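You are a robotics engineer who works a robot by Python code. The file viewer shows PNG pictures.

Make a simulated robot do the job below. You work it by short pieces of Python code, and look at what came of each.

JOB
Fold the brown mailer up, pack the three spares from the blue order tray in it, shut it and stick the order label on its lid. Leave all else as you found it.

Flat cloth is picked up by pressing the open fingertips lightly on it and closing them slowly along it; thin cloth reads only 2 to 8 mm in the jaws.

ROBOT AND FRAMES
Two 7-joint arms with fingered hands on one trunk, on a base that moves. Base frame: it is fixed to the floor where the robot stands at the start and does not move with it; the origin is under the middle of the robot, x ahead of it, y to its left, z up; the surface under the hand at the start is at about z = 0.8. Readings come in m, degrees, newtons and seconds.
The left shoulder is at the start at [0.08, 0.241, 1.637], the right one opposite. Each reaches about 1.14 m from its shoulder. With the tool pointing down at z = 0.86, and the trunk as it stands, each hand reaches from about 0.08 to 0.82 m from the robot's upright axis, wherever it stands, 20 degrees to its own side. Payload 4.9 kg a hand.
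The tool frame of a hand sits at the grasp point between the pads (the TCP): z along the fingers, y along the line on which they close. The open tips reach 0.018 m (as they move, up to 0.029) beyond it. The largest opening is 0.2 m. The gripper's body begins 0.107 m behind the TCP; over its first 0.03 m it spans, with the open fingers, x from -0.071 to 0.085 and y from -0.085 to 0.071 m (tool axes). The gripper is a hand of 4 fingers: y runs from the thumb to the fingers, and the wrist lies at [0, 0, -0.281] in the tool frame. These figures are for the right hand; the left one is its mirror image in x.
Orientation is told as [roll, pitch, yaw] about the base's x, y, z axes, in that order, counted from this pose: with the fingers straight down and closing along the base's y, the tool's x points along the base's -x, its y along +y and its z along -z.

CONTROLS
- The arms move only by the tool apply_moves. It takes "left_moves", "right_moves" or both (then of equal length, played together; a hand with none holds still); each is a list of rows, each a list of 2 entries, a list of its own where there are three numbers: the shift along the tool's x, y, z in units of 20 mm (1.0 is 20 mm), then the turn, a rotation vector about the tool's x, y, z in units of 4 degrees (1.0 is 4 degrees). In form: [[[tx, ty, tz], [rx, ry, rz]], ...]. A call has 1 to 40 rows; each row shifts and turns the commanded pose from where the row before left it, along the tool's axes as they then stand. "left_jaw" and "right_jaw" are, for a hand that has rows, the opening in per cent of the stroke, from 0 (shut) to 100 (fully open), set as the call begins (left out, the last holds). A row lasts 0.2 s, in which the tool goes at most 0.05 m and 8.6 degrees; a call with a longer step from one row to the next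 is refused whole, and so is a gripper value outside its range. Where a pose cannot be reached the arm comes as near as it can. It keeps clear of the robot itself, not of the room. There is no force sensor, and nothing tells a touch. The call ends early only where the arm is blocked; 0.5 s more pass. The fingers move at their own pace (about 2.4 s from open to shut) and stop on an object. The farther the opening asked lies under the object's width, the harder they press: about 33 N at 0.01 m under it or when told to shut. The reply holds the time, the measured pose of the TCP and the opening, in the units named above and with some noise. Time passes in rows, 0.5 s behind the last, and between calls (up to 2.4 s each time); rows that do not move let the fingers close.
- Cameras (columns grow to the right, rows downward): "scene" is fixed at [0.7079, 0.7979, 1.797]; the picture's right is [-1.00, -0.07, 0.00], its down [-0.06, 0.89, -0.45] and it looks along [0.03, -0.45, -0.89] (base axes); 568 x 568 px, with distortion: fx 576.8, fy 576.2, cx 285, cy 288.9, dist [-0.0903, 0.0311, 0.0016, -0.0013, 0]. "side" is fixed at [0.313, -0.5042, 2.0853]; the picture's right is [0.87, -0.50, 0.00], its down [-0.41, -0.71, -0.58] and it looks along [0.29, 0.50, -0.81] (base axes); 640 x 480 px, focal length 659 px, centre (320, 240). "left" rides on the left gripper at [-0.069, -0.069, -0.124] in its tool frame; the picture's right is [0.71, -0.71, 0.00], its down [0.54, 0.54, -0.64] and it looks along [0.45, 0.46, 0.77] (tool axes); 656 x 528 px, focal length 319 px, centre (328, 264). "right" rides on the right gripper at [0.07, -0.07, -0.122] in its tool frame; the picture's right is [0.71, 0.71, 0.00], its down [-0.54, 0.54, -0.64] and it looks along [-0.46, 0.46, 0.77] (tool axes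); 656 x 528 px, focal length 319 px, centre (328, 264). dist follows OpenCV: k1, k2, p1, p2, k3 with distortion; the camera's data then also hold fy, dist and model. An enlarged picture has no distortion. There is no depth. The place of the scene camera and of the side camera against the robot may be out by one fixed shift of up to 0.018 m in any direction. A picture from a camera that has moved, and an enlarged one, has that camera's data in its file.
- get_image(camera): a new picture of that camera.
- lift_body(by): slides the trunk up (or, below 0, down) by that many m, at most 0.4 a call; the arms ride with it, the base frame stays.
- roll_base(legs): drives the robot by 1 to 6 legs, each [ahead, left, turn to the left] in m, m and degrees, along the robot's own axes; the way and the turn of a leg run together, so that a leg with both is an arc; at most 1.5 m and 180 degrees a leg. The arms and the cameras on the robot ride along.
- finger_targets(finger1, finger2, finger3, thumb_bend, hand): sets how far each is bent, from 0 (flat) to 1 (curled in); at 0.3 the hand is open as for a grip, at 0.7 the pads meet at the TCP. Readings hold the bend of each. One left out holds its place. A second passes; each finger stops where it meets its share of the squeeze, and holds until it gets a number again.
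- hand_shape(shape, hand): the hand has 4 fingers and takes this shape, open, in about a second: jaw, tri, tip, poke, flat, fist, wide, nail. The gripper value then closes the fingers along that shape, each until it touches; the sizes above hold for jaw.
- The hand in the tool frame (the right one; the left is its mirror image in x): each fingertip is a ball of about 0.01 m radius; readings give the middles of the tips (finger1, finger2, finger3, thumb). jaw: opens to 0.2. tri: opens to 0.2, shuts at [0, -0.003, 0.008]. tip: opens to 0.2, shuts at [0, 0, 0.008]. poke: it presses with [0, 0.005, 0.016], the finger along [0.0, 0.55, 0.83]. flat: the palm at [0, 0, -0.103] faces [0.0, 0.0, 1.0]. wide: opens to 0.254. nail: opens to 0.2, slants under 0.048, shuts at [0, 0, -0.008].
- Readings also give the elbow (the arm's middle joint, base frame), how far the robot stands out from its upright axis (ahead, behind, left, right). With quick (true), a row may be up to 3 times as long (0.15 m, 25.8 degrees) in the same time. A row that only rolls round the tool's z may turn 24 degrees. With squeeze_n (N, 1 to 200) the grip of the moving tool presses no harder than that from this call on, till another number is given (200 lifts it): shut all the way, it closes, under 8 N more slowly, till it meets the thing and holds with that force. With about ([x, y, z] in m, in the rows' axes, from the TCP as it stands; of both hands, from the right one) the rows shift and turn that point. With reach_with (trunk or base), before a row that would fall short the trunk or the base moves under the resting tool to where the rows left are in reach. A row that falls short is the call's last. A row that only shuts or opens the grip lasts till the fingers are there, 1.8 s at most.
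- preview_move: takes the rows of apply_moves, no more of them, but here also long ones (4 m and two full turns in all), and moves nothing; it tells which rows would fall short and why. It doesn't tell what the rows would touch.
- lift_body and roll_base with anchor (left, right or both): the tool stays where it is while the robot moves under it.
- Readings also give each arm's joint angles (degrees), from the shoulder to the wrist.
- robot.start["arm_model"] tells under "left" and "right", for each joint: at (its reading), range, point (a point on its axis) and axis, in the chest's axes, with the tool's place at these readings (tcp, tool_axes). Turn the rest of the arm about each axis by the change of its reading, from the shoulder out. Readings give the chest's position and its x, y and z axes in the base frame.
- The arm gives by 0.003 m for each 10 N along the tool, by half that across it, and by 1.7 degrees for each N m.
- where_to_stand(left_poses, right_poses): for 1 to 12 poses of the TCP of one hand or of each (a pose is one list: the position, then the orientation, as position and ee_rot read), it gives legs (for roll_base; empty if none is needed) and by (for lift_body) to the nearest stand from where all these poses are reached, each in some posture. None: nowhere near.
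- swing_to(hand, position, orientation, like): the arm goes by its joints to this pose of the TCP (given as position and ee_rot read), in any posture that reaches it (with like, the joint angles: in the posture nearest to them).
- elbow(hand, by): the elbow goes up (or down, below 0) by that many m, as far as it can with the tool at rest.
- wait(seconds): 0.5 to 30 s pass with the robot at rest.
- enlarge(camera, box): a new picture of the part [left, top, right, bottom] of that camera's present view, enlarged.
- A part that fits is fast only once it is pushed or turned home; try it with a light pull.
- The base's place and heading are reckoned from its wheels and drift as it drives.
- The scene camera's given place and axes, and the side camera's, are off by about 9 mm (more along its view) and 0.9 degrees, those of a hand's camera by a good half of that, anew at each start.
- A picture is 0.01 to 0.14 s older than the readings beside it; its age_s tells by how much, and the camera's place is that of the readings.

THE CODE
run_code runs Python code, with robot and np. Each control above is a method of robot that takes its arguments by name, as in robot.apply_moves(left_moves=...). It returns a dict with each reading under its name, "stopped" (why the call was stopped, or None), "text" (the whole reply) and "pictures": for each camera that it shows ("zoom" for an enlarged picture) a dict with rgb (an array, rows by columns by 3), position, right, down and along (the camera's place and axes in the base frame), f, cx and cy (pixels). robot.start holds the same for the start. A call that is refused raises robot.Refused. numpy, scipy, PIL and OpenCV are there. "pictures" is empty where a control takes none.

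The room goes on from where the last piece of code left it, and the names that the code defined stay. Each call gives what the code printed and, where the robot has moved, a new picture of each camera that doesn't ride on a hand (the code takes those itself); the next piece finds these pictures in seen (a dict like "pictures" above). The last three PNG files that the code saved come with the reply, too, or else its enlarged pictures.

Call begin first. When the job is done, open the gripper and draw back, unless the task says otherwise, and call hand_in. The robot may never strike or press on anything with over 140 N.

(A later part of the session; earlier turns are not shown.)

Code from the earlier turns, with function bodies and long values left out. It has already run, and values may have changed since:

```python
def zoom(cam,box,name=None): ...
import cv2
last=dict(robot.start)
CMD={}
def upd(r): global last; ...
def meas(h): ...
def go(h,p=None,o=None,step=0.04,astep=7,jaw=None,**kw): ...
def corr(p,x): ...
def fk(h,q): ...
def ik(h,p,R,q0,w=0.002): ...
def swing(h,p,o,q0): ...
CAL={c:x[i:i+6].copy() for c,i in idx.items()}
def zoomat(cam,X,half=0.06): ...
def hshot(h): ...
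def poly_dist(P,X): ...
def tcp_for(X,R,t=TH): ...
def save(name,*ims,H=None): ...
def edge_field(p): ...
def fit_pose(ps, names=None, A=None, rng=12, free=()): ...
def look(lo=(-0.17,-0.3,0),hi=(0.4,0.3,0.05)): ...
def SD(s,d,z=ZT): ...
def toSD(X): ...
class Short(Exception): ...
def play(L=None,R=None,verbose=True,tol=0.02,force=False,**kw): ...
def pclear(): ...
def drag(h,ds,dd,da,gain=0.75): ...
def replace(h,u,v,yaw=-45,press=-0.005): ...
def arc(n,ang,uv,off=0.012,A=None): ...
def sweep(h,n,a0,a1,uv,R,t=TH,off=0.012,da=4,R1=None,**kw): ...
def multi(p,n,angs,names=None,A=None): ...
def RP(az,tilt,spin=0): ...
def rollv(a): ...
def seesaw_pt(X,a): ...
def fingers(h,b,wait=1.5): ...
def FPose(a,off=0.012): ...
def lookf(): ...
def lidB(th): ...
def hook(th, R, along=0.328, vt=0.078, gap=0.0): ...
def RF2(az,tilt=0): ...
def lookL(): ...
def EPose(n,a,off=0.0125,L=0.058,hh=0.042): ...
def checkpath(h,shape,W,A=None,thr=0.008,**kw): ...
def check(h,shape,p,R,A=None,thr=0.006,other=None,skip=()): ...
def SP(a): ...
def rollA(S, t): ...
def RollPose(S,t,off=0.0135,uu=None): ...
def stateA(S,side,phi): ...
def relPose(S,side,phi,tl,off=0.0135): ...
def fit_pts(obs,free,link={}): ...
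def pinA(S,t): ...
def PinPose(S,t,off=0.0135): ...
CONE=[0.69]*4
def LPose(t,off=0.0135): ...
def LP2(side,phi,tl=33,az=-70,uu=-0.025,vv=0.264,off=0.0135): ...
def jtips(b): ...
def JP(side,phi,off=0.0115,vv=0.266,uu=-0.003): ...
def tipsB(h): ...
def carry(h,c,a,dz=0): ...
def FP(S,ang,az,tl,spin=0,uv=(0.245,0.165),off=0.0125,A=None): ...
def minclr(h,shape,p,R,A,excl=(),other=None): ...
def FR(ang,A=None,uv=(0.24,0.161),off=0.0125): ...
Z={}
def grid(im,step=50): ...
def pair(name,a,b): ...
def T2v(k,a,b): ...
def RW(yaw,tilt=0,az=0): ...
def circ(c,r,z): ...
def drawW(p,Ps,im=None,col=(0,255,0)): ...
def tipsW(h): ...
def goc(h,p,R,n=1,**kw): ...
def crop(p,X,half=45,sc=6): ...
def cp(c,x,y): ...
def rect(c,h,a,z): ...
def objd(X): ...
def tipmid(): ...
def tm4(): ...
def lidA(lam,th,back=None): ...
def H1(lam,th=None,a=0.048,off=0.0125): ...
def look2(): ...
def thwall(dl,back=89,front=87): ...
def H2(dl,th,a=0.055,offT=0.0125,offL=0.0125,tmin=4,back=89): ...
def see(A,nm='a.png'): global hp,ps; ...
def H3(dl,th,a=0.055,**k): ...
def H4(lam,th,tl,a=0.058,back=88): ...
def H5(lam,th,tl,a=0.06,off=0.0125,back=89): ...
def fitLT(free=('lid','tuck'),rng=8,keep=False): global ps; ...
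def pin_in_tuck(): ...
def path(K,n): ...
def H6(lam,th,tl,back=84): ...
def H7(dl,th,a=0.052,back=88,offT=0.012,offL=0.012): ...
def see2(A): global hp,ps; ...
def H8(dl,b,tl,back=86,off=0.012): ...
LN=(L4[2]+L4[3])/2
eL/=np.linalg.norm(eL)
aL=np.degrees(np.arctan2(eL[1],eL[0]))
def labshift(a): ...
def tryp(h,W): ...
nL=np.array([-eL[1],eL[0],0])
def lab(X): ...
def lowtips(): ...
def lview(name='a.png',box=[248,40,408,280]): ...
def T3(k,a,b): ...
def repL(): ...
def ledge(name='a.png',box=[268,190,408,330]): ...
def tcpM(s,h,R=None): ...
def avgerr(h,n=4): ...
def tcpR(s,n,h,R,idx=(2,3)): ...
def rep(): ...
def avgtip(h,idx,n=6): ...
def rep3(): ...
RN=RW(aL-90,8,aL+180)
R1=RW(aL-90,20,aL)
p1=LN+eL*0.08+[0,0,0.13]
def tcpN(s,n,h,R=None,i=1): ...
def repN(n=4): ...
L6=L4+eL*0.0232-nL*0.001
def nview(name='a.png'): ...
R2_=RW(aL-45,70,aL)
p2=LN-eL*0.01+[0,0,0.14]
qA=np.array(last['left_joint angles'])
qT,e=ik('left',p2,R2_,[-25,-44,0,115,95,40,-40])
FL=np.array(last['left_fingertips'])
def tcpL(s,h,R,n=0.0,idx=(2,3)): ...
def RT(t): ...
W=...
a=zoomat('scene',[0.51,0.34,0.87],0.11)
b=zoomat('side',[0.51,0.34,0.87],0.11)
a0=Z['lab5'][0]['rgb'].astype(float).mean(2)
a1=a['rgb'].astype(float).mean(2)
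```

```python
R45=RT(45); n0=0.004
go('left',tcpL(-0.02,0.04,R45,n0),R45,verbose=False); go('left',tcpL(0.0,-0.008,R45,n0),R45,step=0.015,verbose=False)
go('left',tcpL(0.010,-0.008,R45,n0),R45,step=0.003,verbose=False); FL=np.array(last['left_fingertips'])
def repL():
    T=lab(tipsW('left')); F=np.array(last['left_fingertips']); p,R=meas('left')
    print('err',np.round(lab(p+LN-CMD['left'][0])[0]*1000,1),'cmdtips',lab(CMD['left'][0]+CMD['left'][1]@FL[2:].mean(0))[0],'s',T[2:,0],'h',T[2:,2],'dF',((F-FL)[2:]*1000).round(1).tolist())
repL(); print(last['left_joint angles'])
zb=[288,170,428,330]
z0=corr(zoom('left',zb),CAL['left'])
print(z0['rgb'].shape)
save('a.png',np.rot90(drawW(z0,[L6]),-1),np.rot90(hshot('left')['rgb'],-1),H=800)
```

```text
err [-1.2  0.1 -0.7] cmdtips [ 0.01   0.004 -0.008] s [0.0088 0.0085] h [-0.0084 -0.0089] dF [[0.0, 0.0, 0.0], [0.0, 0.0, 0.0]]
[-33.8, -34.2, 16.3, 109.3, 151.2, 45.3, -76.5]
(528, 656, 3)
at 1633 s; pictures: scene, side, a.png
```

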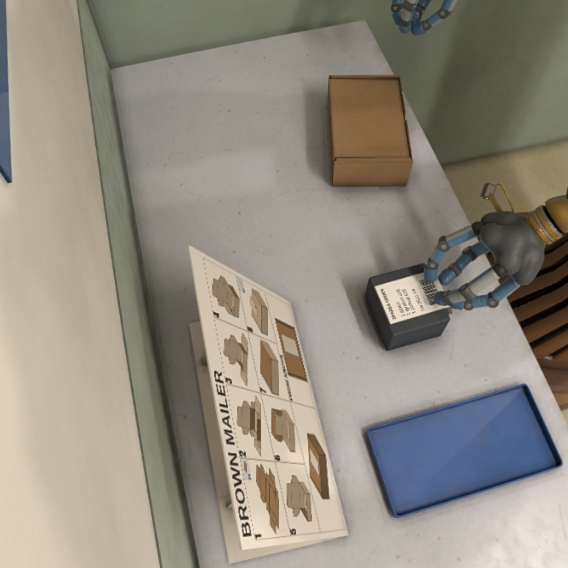

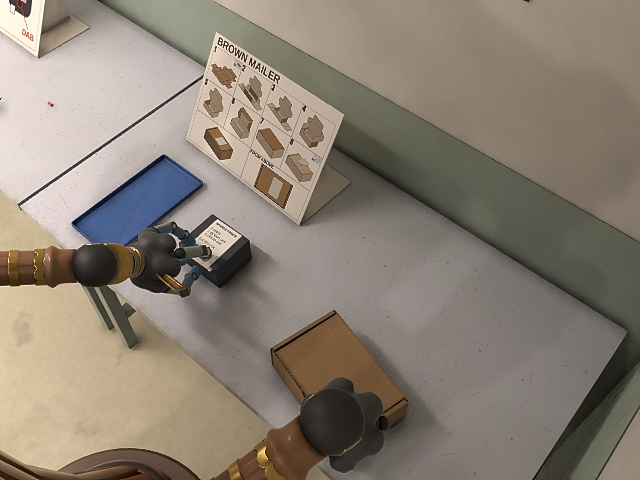

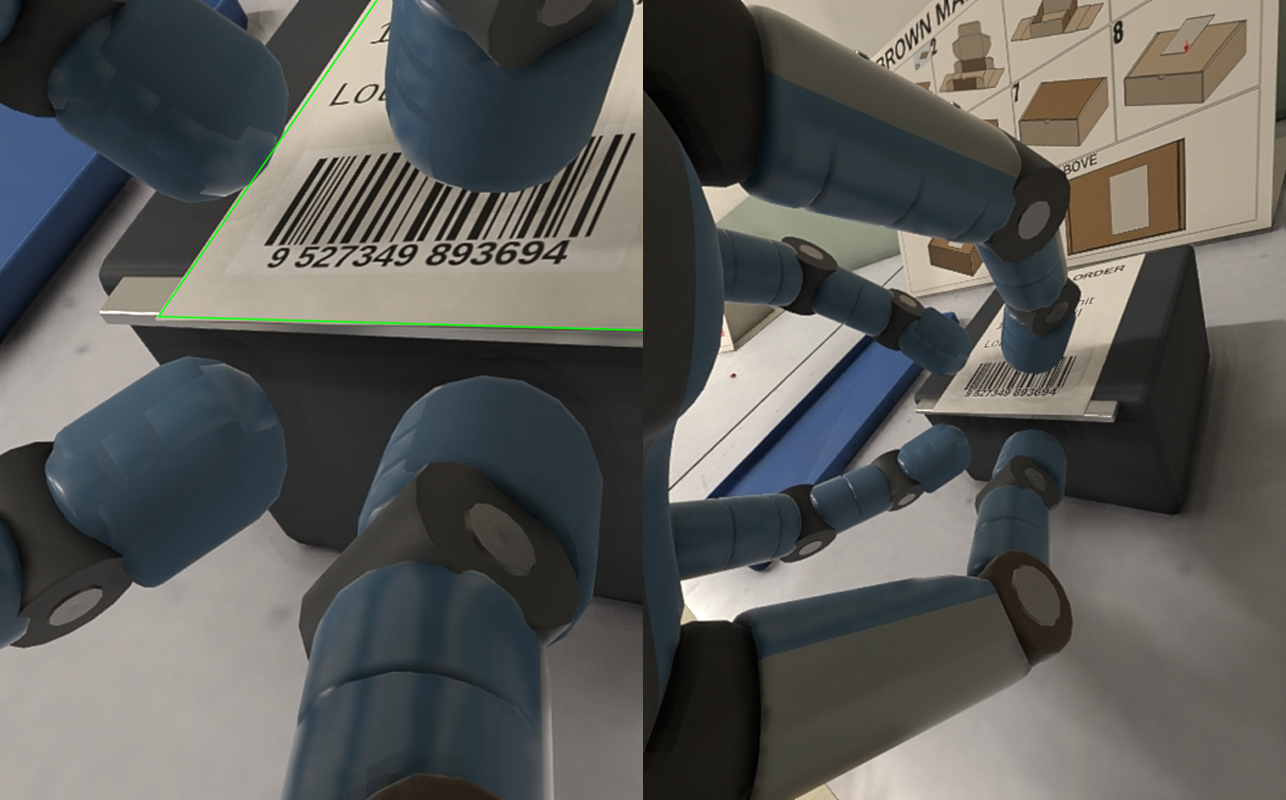

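```python
def gz():
    p=zoom('left',zb); return np.ascontiguousarray(np.rot90(p['rgb'],-1))
def pc(A,B,box):
    x0,y0,x1,y1=[int(v*656/800) for v in box]
    a=A[y0:y1,x0:x1].mean(2).astype(np.float32); b=B[y0:y1,x0:x1].mean(2).astype(np.float32)
    Wm=np.eye(2,3,dtype=np.float32)
    try:
        (dx,dy),_=cv2.phaseCorrelate(a.copy(),b.copy(),cv2.createHanningWindow(a.shape[::-1],cv2.CV_32F)); Wm[:,2]=dx,dy
        cc,Wm=cv2.findTransformECC(a,b,Wm,cv2.MOTION_TRANSLATION,(3,50,1e-5),None,5)
    except Exception as e: return np.array([np.nan,np.nan])
    return Wm[:,2].round(1)
G0=gz(); GS=[G0]
def gstep(d):
    go('left',CMD['left'][0]+d,CMD['left'][1],verbose=False); G=gz(); GS.append(G)
    print('label',pc(G0,G,(230,190,620,300)),'f3',pc(G0,G,(20,470,170,660)),'thumb',pc(G0,G,(320,470,600,700)),end=' '); repL(); return G
gstep(eL*0.002)
for k in range(4): gstep(eL*0.001)
save('a.png',GS[2][200:450],GS[3][200:450],H=420); save('b.png',GS[4][200:450],GS[5][200:450],H=420)
```

```text
label [-13.4   6.1] f3 [-0.  0.] thumb [-0.2  0.4] err [-0.  -1.6 -0.6] cmdtips [ 0.012  0.004 -0.008] s [0.012  0.0118] h [-0.0083 -0.0088] dF [[0.0, 0.0, 0.0], [0.0, 0.0, 0.0]]
label [-8.5 18.1] f3 [-0.  0.] thumb [-0.1  0.4] err [0.5 0.1 0.4] cmdtips [ 0.013  0.004 -0.008] s [0.0135 0.0133] h [-0.0073 -0.0078] dF [[0.0, 0.0, 0.0], [0.0, 0.0, 0.0]]
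label [-9.5 14.9] f3 [-0.  0.] thumb [-0.1  0.4] err [-0.6  0.5 -0.8] cmdtips [ 0.014  0.004 -0.008] s [0.0134 0.0132] h [-0.0085 -0.009 ] dF [[0.0, 0.0, 0.0], [0.0, 0.0, 0.0]]
label [-11.5  20.6] f3 [-0.  0.] thumb [-0.1  0.4] err [-0.8 -0.4 -0.4] cmdtips [ 0.015  0.004 -0.008] s [0.0142 0.0139] h [-0.0081 -0.0086] dF [[0.0, 0.0, 0.0], [0.0, 0.0, 0.0]]
label [-11.7  22.2] f3 [-0.  0.] thumb [-0.1  0.4] err [-0.7 -0.1 -1.5] cmdtips [ 0.016  0.004 -0.008] s [0.0154 0.0151] h [-0.0092 -0.0097] dF [[0.0, 0.0, 0.0], [0.0, 0.0, 0.0]]
at 1635 s; pictures: scene, side, a.png, b.png
```

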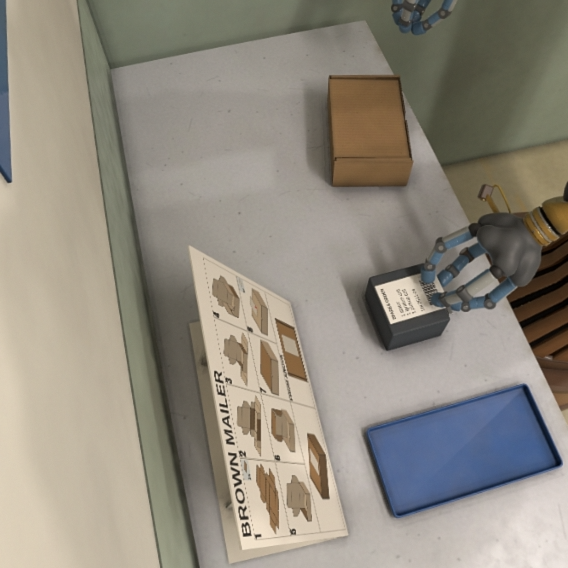

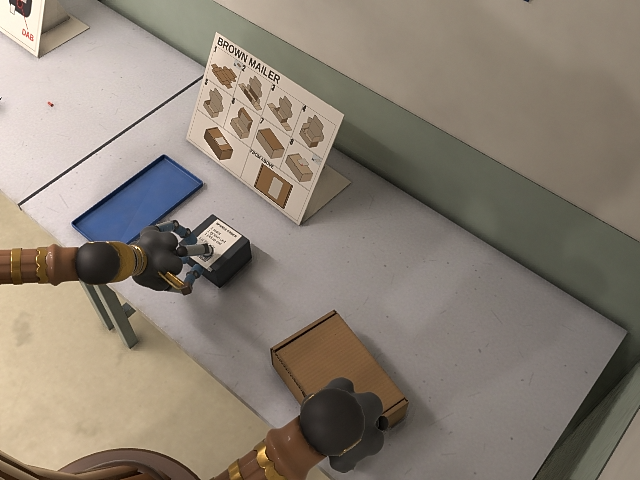

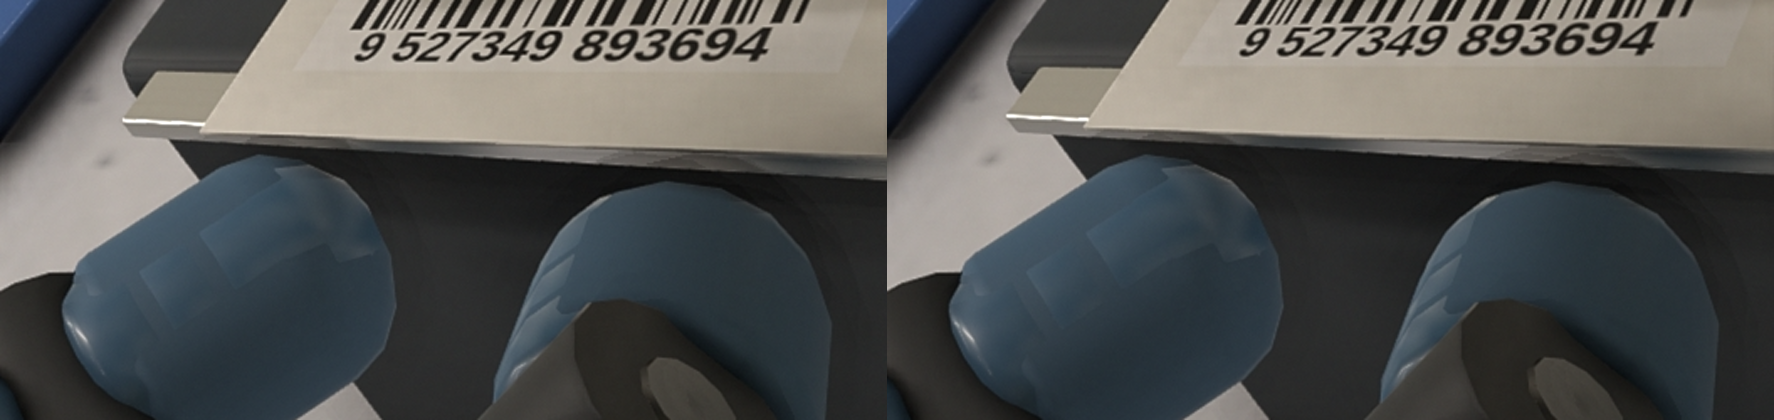

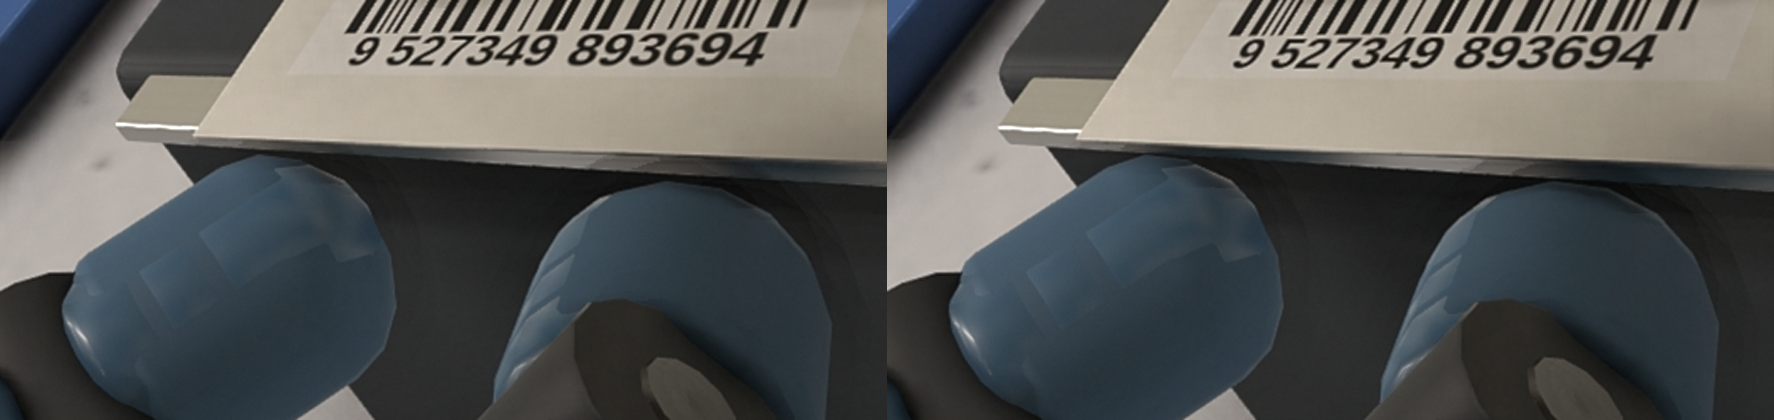

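```python
GS=[]
for k in range(4): gstep(np.array([0,0,0.001])+eL*0.0002)
save('a.png',GS[0][200:450],GS[1][200:450],H=420); save('b.png',GS[2][200:450],GS[3][200:450],H=420)
```

```text
label [3.3 1.2] f3 [-0.4  2.1] thumb [0.6 1.2] err [ 0.5 -0.5 -0.2] cmdtips [ 0.0162  0.004  -0.007 ] s [0.0161 0.0164] h [-0.0081 -0.0074] dF [[1.0, -0.8, 0.6], [0.0, 0.0, 0.0]]
label [2.9 9.9] f3 [-0.5  5.1] thumb [3.  3.4] err [ 1.2  0.6 -0.8] cmdtips [ 0.0164  0.004  -0.006 ] s [0.0165 0.0173] h [-0.008 -0.007] dF [[1.1, -1.7, 0.3], [0.0, 0.0, 0.0]]
label [ 2.4 10.9] f3 [0.1 4. ] thumb [2.7 1.4] err [ 0.9  0.4 -1.7] cmdtips [ 0.0166  0.004  -0.005 ] s [0.0164 0.0181] h [-0.0069 -0.0084] dF [[1.4, -0.3, -0.4], [0.1, -0.5, 1.7]]
label [ 6.7 10.7] f3 [1.3 2.3] thumb [1.8 1.4] err [-0.7  0.9 -1.9] cmdtips [ 0.0168  0.004  -0.004 ] s [0.0154 0.0159] h [-0.0068 -0.0065] dF [[1.5, -0.5, 0.4], [0.2, -0.1, 0.3]]
at 1638 s; pictures: scene, side, a.png, b.png
```

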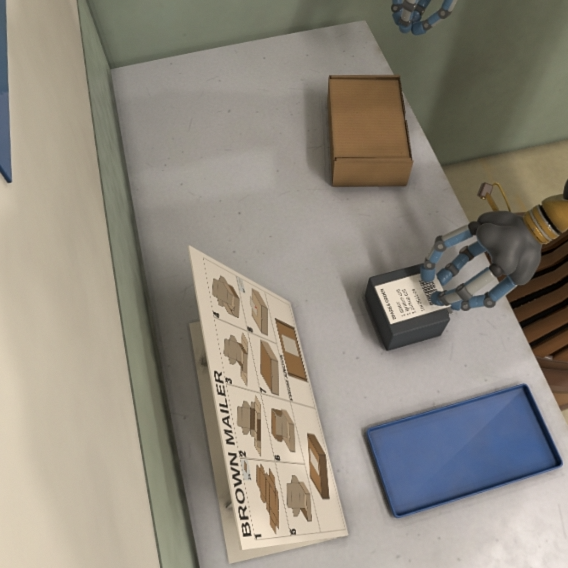

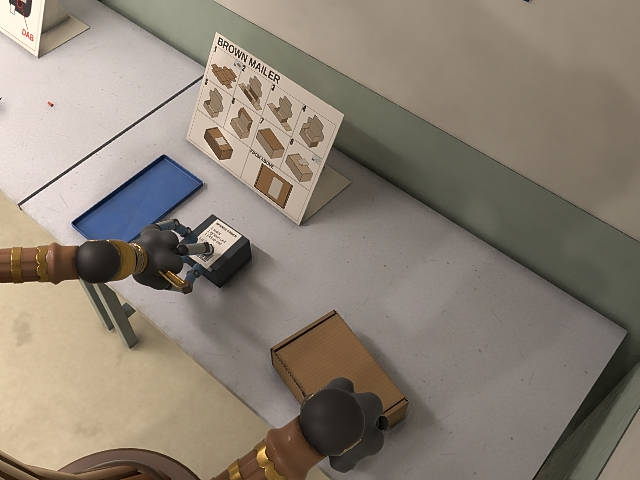

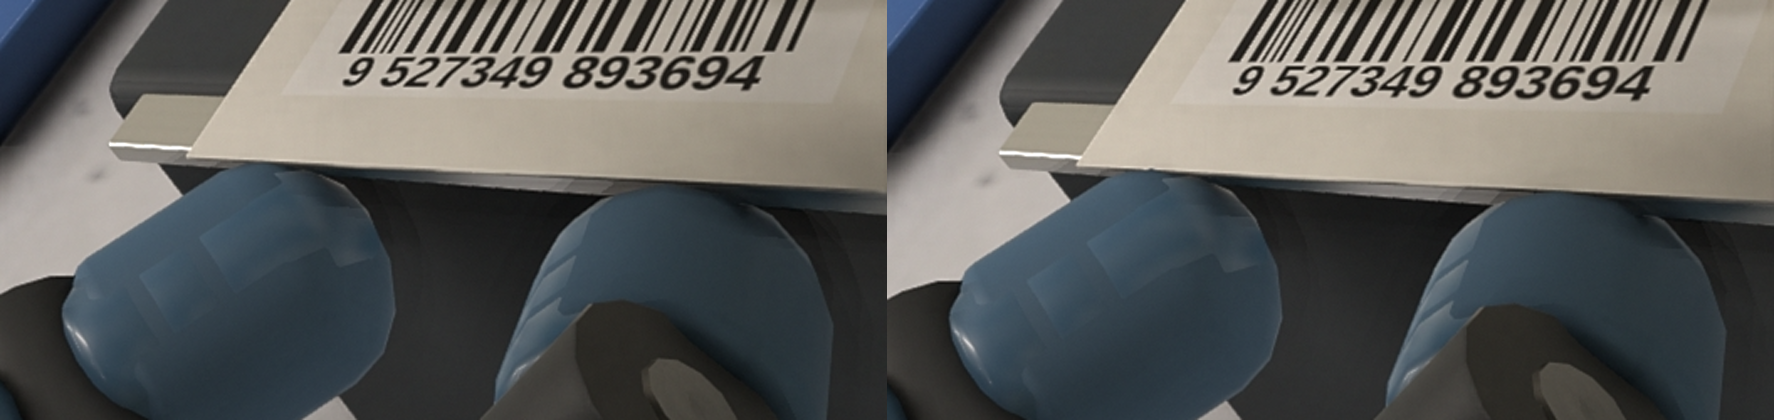

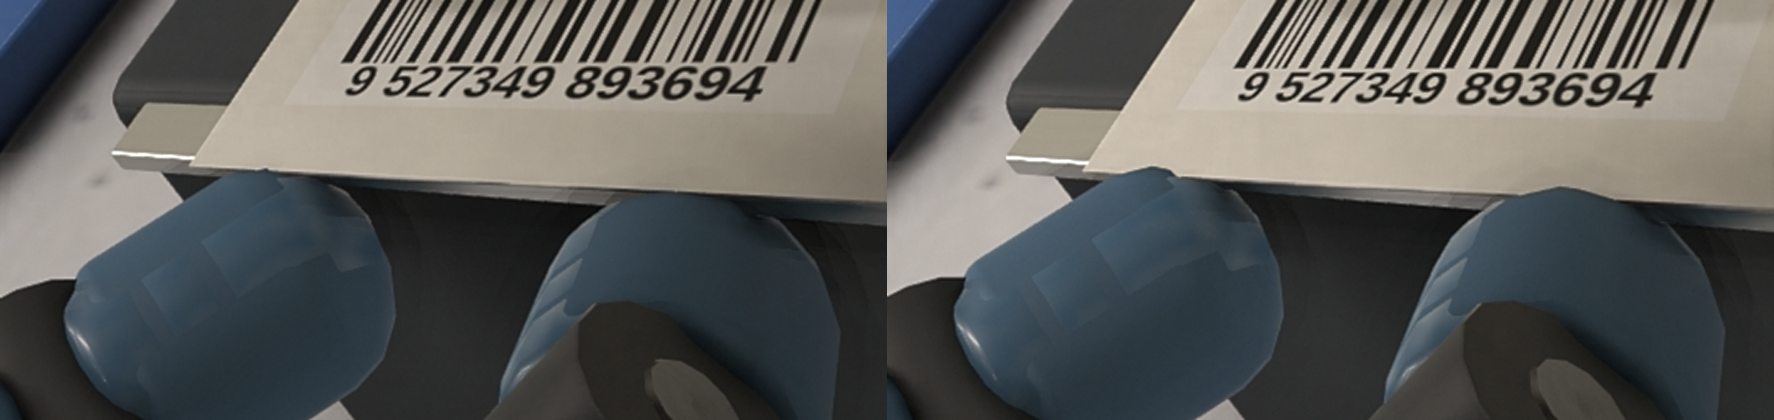

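```python
GS=[]
for k in range(4): gstep(np.array([0,0,0.001])-eL*0.0001)
save('a.png',GS[0][200:450],GS[1][200:450],H=420); save('b.png',GS[2][200:450],GS[3][200:450],H=420)
```

```text
label [ 2.3 22.2] f3 [-0.6  2.7] thumb [2.1 1.7] err [-0.7  1.  -2.6] cmdtips [ 0.0167  0.004  -0.003 ] s [0.0151 0.0158] h [-0.0068 -0.0062] dF [[2.1, -0.5, 0.5], [0.2, -0.1, 0.3]]
label [ 5.  30.4] f3 [-0.3 -0.2] thumb [-0.9 -1.7] err [-0.3  0.2 -0.7] cmdtips [ 0.0166  0.004  -0.002 ] s [0.0154 0.016 ] h [-0.0039 -0.0033] dF [[2.1, -0.5, 0.5], [0.2, -0.1, 0.3]]
label [ 5.  40.2] f3 [ 0.1 -1.9] thumb [-3.5 -4.4] err [-1.2 -0.1  0.1] cmdtips [ 0.0165  0.004  -0.001 ] s [0.0152 0.0148] h [-0.0006 -0.0001] dF [[0.2, 0.0, 0.0], [-0.4, 0.4, -0.9]]
label [19.4 31.1] f3 [ 3.1 -3.1] thumb [-3.5 -3.6] err [-1.7 -0.3 -0.5] cmdtips [0.0164 0.004  0.    ] s [0.0146 0.0142] h [-0.0002  0.0003] dF [[0.2, 0.0, 0.0], [-0.4, 0.4, -0.9]]
at 1641 s; pictures: scene, side, a.png, b.png
```

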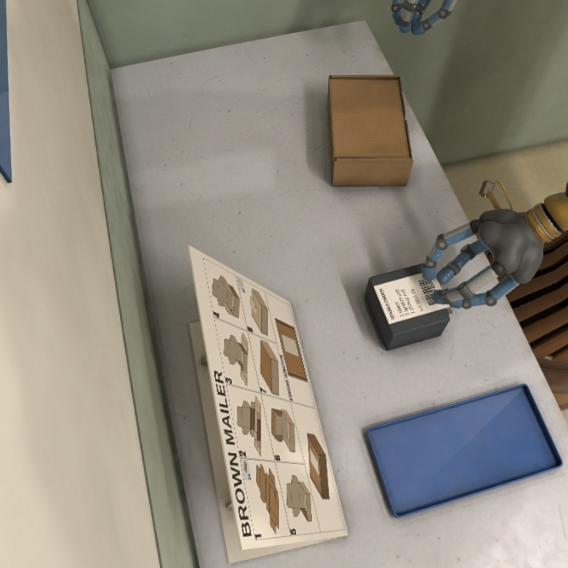

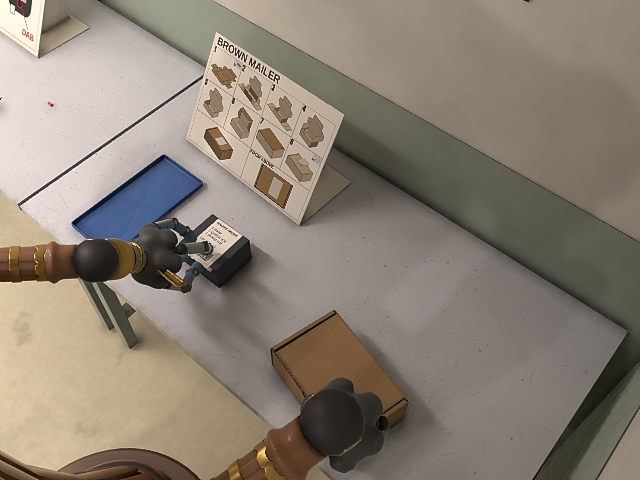

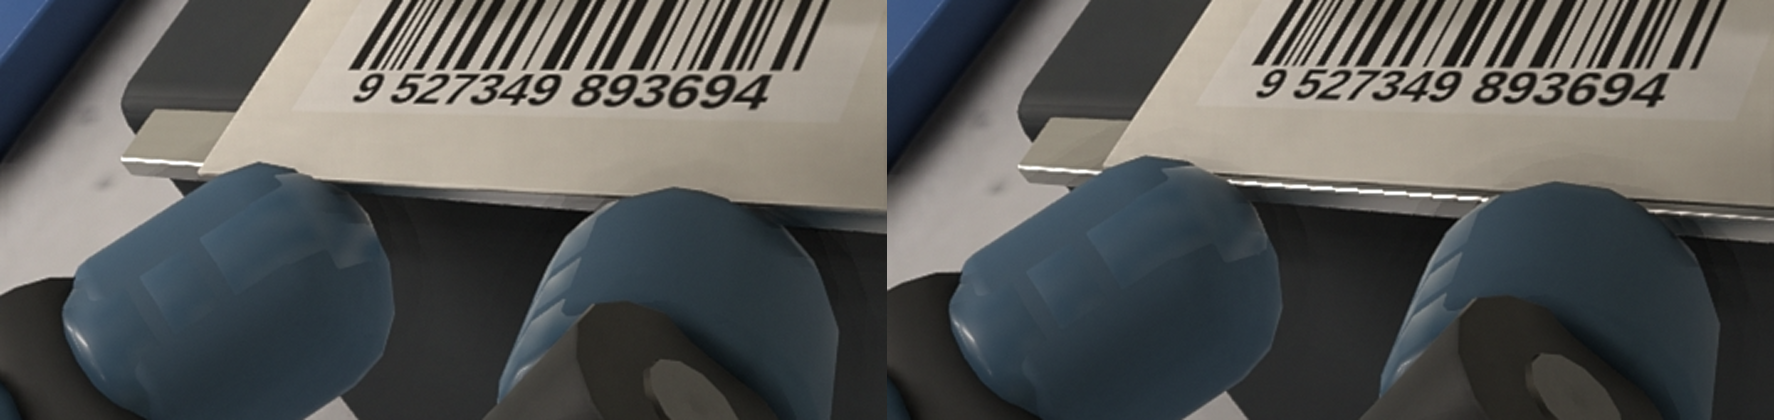

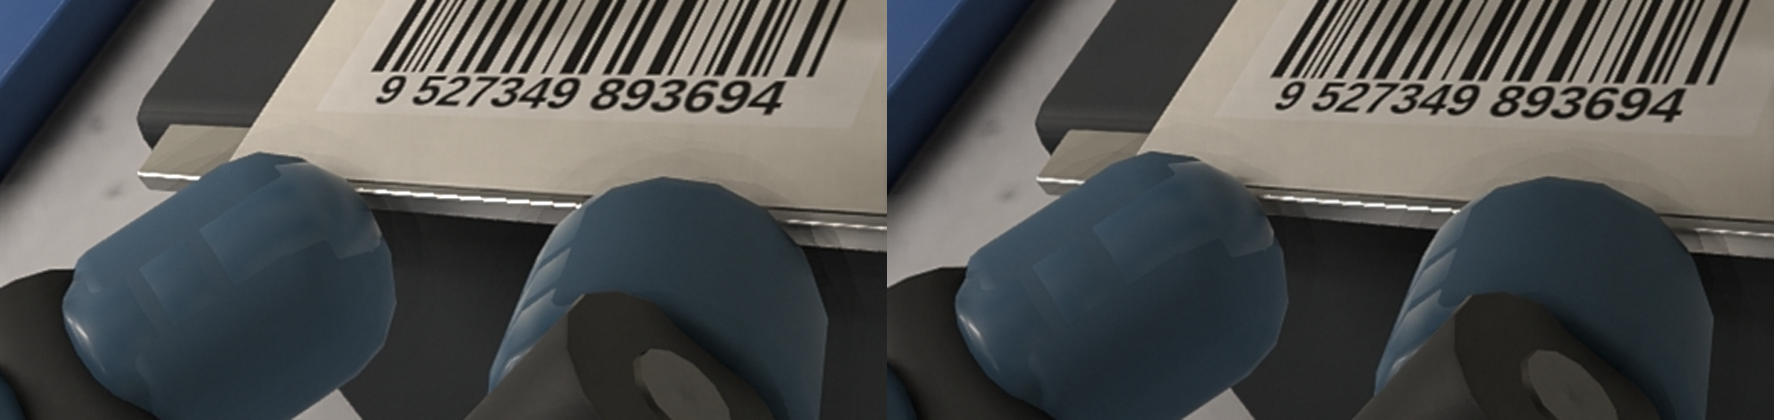

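```python
a=zoomat('scene',[0.51,0.34,0.87],0.11); b=zoomat('side',[0.51,0.34,0.87],0.11)
ims=[]
for p,q in zip(Z['lab6'],(a,b)):
    a0=p['rgb'].astype(float).mean(2); a1=q['rgb'].astype(float).mean(2); ims.append(np.dstack([a0,a1,a1]).astype(np.uint8))
save('a.png',*ims,H=800)
save('b.png',np.rot90(zoom('left',[338,200,388,270])['rgb'],-1),np.rot90(zoom('left',[338,130,388,200])['rgb'],-1),H=800)
```

```text
at 1641 s; pictures: a.png, b.png
```

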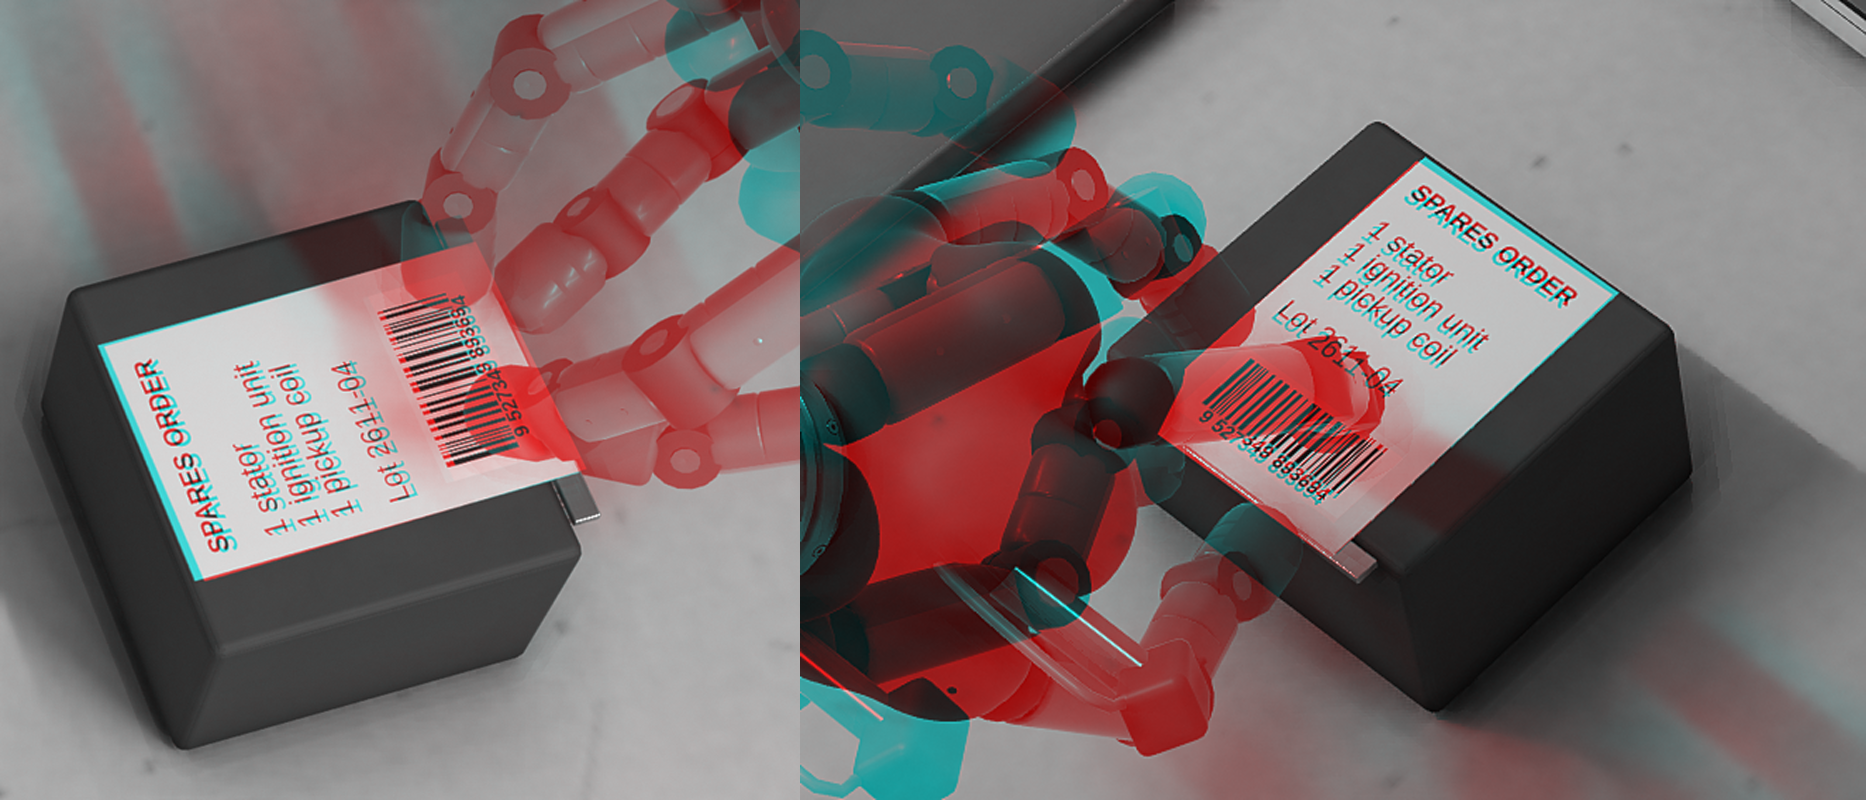

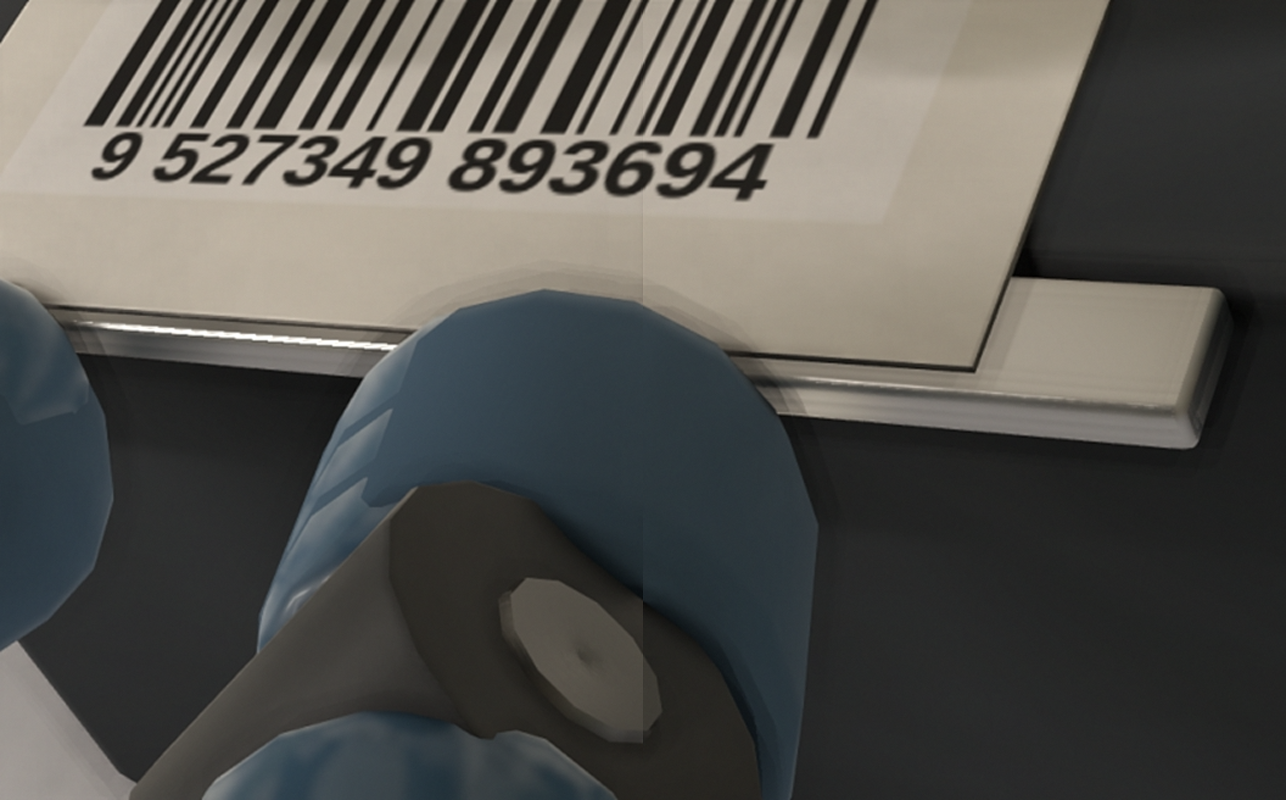

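```python
go('left',CMD['left'][0]-eL*0.006,R45,verbose=False,step=0.003); go('left',tcpL(0.005,0.035,R45),R45,verbose=False,step=0.015)
R40=RT(40)
print(check('left',[0.62]*4,tcpL(0.115,0.008,R40),R40,thr=0.0))
go('left',tcpL(0.115,0.03,R40),R40,verbose=False,step=0.025); FL=np.array(last['left_fingertips'])
go('left',tcpL(0.115,0.013,R40),R40,verbose=False,step=0.006); repL()
for k in range(3): go('left',CMD['left'][0]-[0,0,0.002],R40,verbose=False); repL()
def labdiff(k0='lab6',name='a.png'):
    a=zoomat('scene',[0.51,0.34,0.87],0.11); b=zoomat('side',[0.51,0.34,0.87],0.11); ims=[]
    for p,q in zip(Z[k0],(a,b)):
        a0=p['rgb'].astype(float).mean(2); a1=q['rgb'].astype(float).mean(2); ims.append(np.dstack([a0,a1,a1]).astype(np.uint8))
    save(name,*ims,H=760); return [a,b]
play(L=[(CMD['left'][0]-eL*0.045,R40)],verbose=False); repL()
Z['lab7']=labdiff()
```

```text
pr_top/f2.1:-0 pr_top/f2.2:-10 pr_top/f2.tip:-13 pr_top/f3.1:-0 pr_top/f3.2:-10 pr_top/f3.tip:-13 label/f2.1:-3 label/f2.2:-13 label/f2.tip:-15 label/f3.1:-3 label/f3.2:-13 label/f3.tip:-15
Traceback (most recent call last):
  File "code222", line 4, in <module>
    go('left',tcpL(0.115,0.03,R40),R40,verbose=False,step=0.025); FL=np.array(last['left_fingertips'])
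    ~~^^^^^^^^^^^^^^^^^^^^^^^^^^^^^^^^^^^^^^^^^^^^^^^^^^^^^^^^^^
  File "code5", line 52, in go
    return play(**{'L' if h=='left' else 'R':P},**kw)
  File "code31", line 8, in play
    if 'every row is in reach' not in t: raise Short(t)
                                         ^^^^^^^^^^^^^^
Short: left hand would fall short: row 4, 5 (row 4: joint 5 at its end (1 is at the shoulder); short by 0.018 m and 1.0 degrees; another posture of the arm reaches the last pose; with reach_with the robot looks for a place from which the rows are in reach)
left fingertips at the last pose, as now bent (base frame): [[0.594, 0.351, 0.932], [0.58, 0.39, 0.932], [0.55, 0.379, 0.905], [0.565, 0.339, 0.905]]
at 1643 s; pictures: scene, side
```

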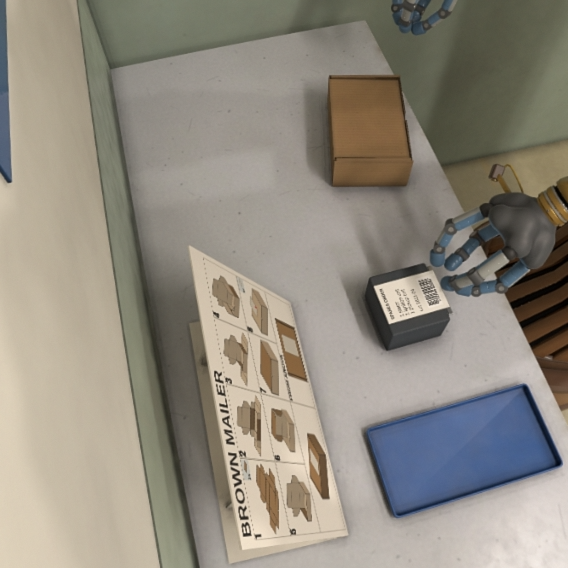

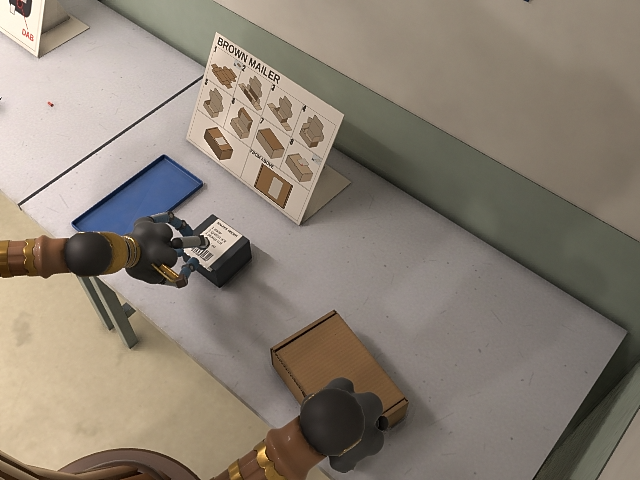

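```python
def swingc(h,p,R,qs,shape=[0.6]*4):
    qA=np.array(last[h+'_joint angles']); qT,e=ik(h,p,R,qs); o='right' if h=='left' else 'left'; bad=[]
    for t in np.linspace(0,1,13):
        a,A,J=fk(h,qA+(qT-qA)*t); c=check(h,shape,a,A,thr=0.03,other=(o,[0.6]*4,*CMD[o]))
        if c: bad.append((round(t,2),c))
    if bad or e>0.05: print('not swung',e,bad); raise Short('swing')
    swing(h,p,R,qT)
go('left',p2,R2_,verbose=False)
swingc('left',p1,RW(aL-45,20,aL),[0,-11,10,120,-2,-90,-34])
RV=RW(aL-45,0,aL)
play(L=[CMD['left']],left_jaw=12,verbose=False); upd(robot.wait(seconds=2.5)); FL=np.array(last['left_fingertips']); print(FL)
def tcpV(s,h,n=0.0,R=None):
    R=RV if R is None else R
    return LN+eL*s+nL*n+np.array([0,0,h])-R@FL.mean(0)
def repV():
    T=lab(tipsW('left')); F=np.array(last['left_fingertips']); p,R=meas('left')
    print('err',np.round(lab(p+LN-CMD['left'][0])[0]*1000,1),'s',T[:,0],'h',T[:,2],'dF',(np.abs(F-FL).max(1)*1000).round(1).tolist())
go('left',tcpV(0.112,0.04),RV,verbose=False,step=0.025); go('left',tcpV(0.112,0.013),RV,verbose=False,step=0.008); repV()
def labdiff(k0='lab6',name='a.png'):
    a=zoomat('scene',[0.51,0.34,0.87],0.11); b=zoomat('side',[0.51,0.34,0.87],0.11); ims=[]
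    for p,q in zip(Z[k0],(a,b)):
        a0=p['rgb'].astype(float).mean(2); a1=q['rgb'].astype(float).mean(2); ims.append(np.dstack([a0,a1,a1]).astype(np.uint8))
    save(name,*ims,H=760); return [a,b]
for k in range(3): go('left',CMD['left'][0]-[0,0,0.0018],RV,verbose=False); repV()
Z['lab7']=labdiff(name='b.png')
play(L=[(CMD['left'][0]-eL*0.045,RV)],verbose=False); repV()
Z['lab8']=labdiff('lab7')
```

```text
ik [  9. -10.   2. 119.  -3. -90.  54.] 0.0
left p [0.5258 0.3472 1.0061] rpy [14.3, -13.8, -25.7] err mm [0.5 0.7 1. ] deg [-0.   0.2  0.3] w 0.0406
left elbow [0.0416 0.2339 1.1669] wall clr elbow 0.915 wrist 0.859 q [10.0, -10.5, 1.2, 120.4, -3.1, -90.3, 54.3]
[[-0.0218 -0.0002  0.0075]
 [ 0.0004  0.0206  0.0082]
 [ 0.0222  0.0006  0.0079]
 [ 0.0002 -0.0218  0.0079]]
err [-1.  -0.1 -0.9] s [0.1267 0.1256 0.0961 0.0958] h [0.0125 0.0118 0.0121 0.0121] dF [0.0, 0.0, 0.0, 0.0]
err [-0.1  0.2  0.2] s [0.1275 0.1264 0.0969 0.0967] h [0.0118 0.0111 0.0114 0.0114] dF [0.0, 0.0, 0.0, 0.0]
err [0.  0.3 1.8] s [0.1277 0.1266 0.097  0.0968] h [0.0115 0.0109 0.0113 0.0112] dF [0.0, 0.0, 0.0, 0.0]
err [-0.   0.2  3.5] s [0.1276 0.1265 0.0969 0.0968] h [0.0114 0.0108 0.0112 0.0111] dF [0.0, 0.0, 0.0, 0.0]
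err [1.9 0.2 4. ] s [0.0847 0.0852 0.055  0.0555] h [0.0121 0.0115 0.0121 0.0121] dF [1.0, 1.9, 1.8, 2.2]
at 1657 s; pictures: scene, side, b.png, a.png
```

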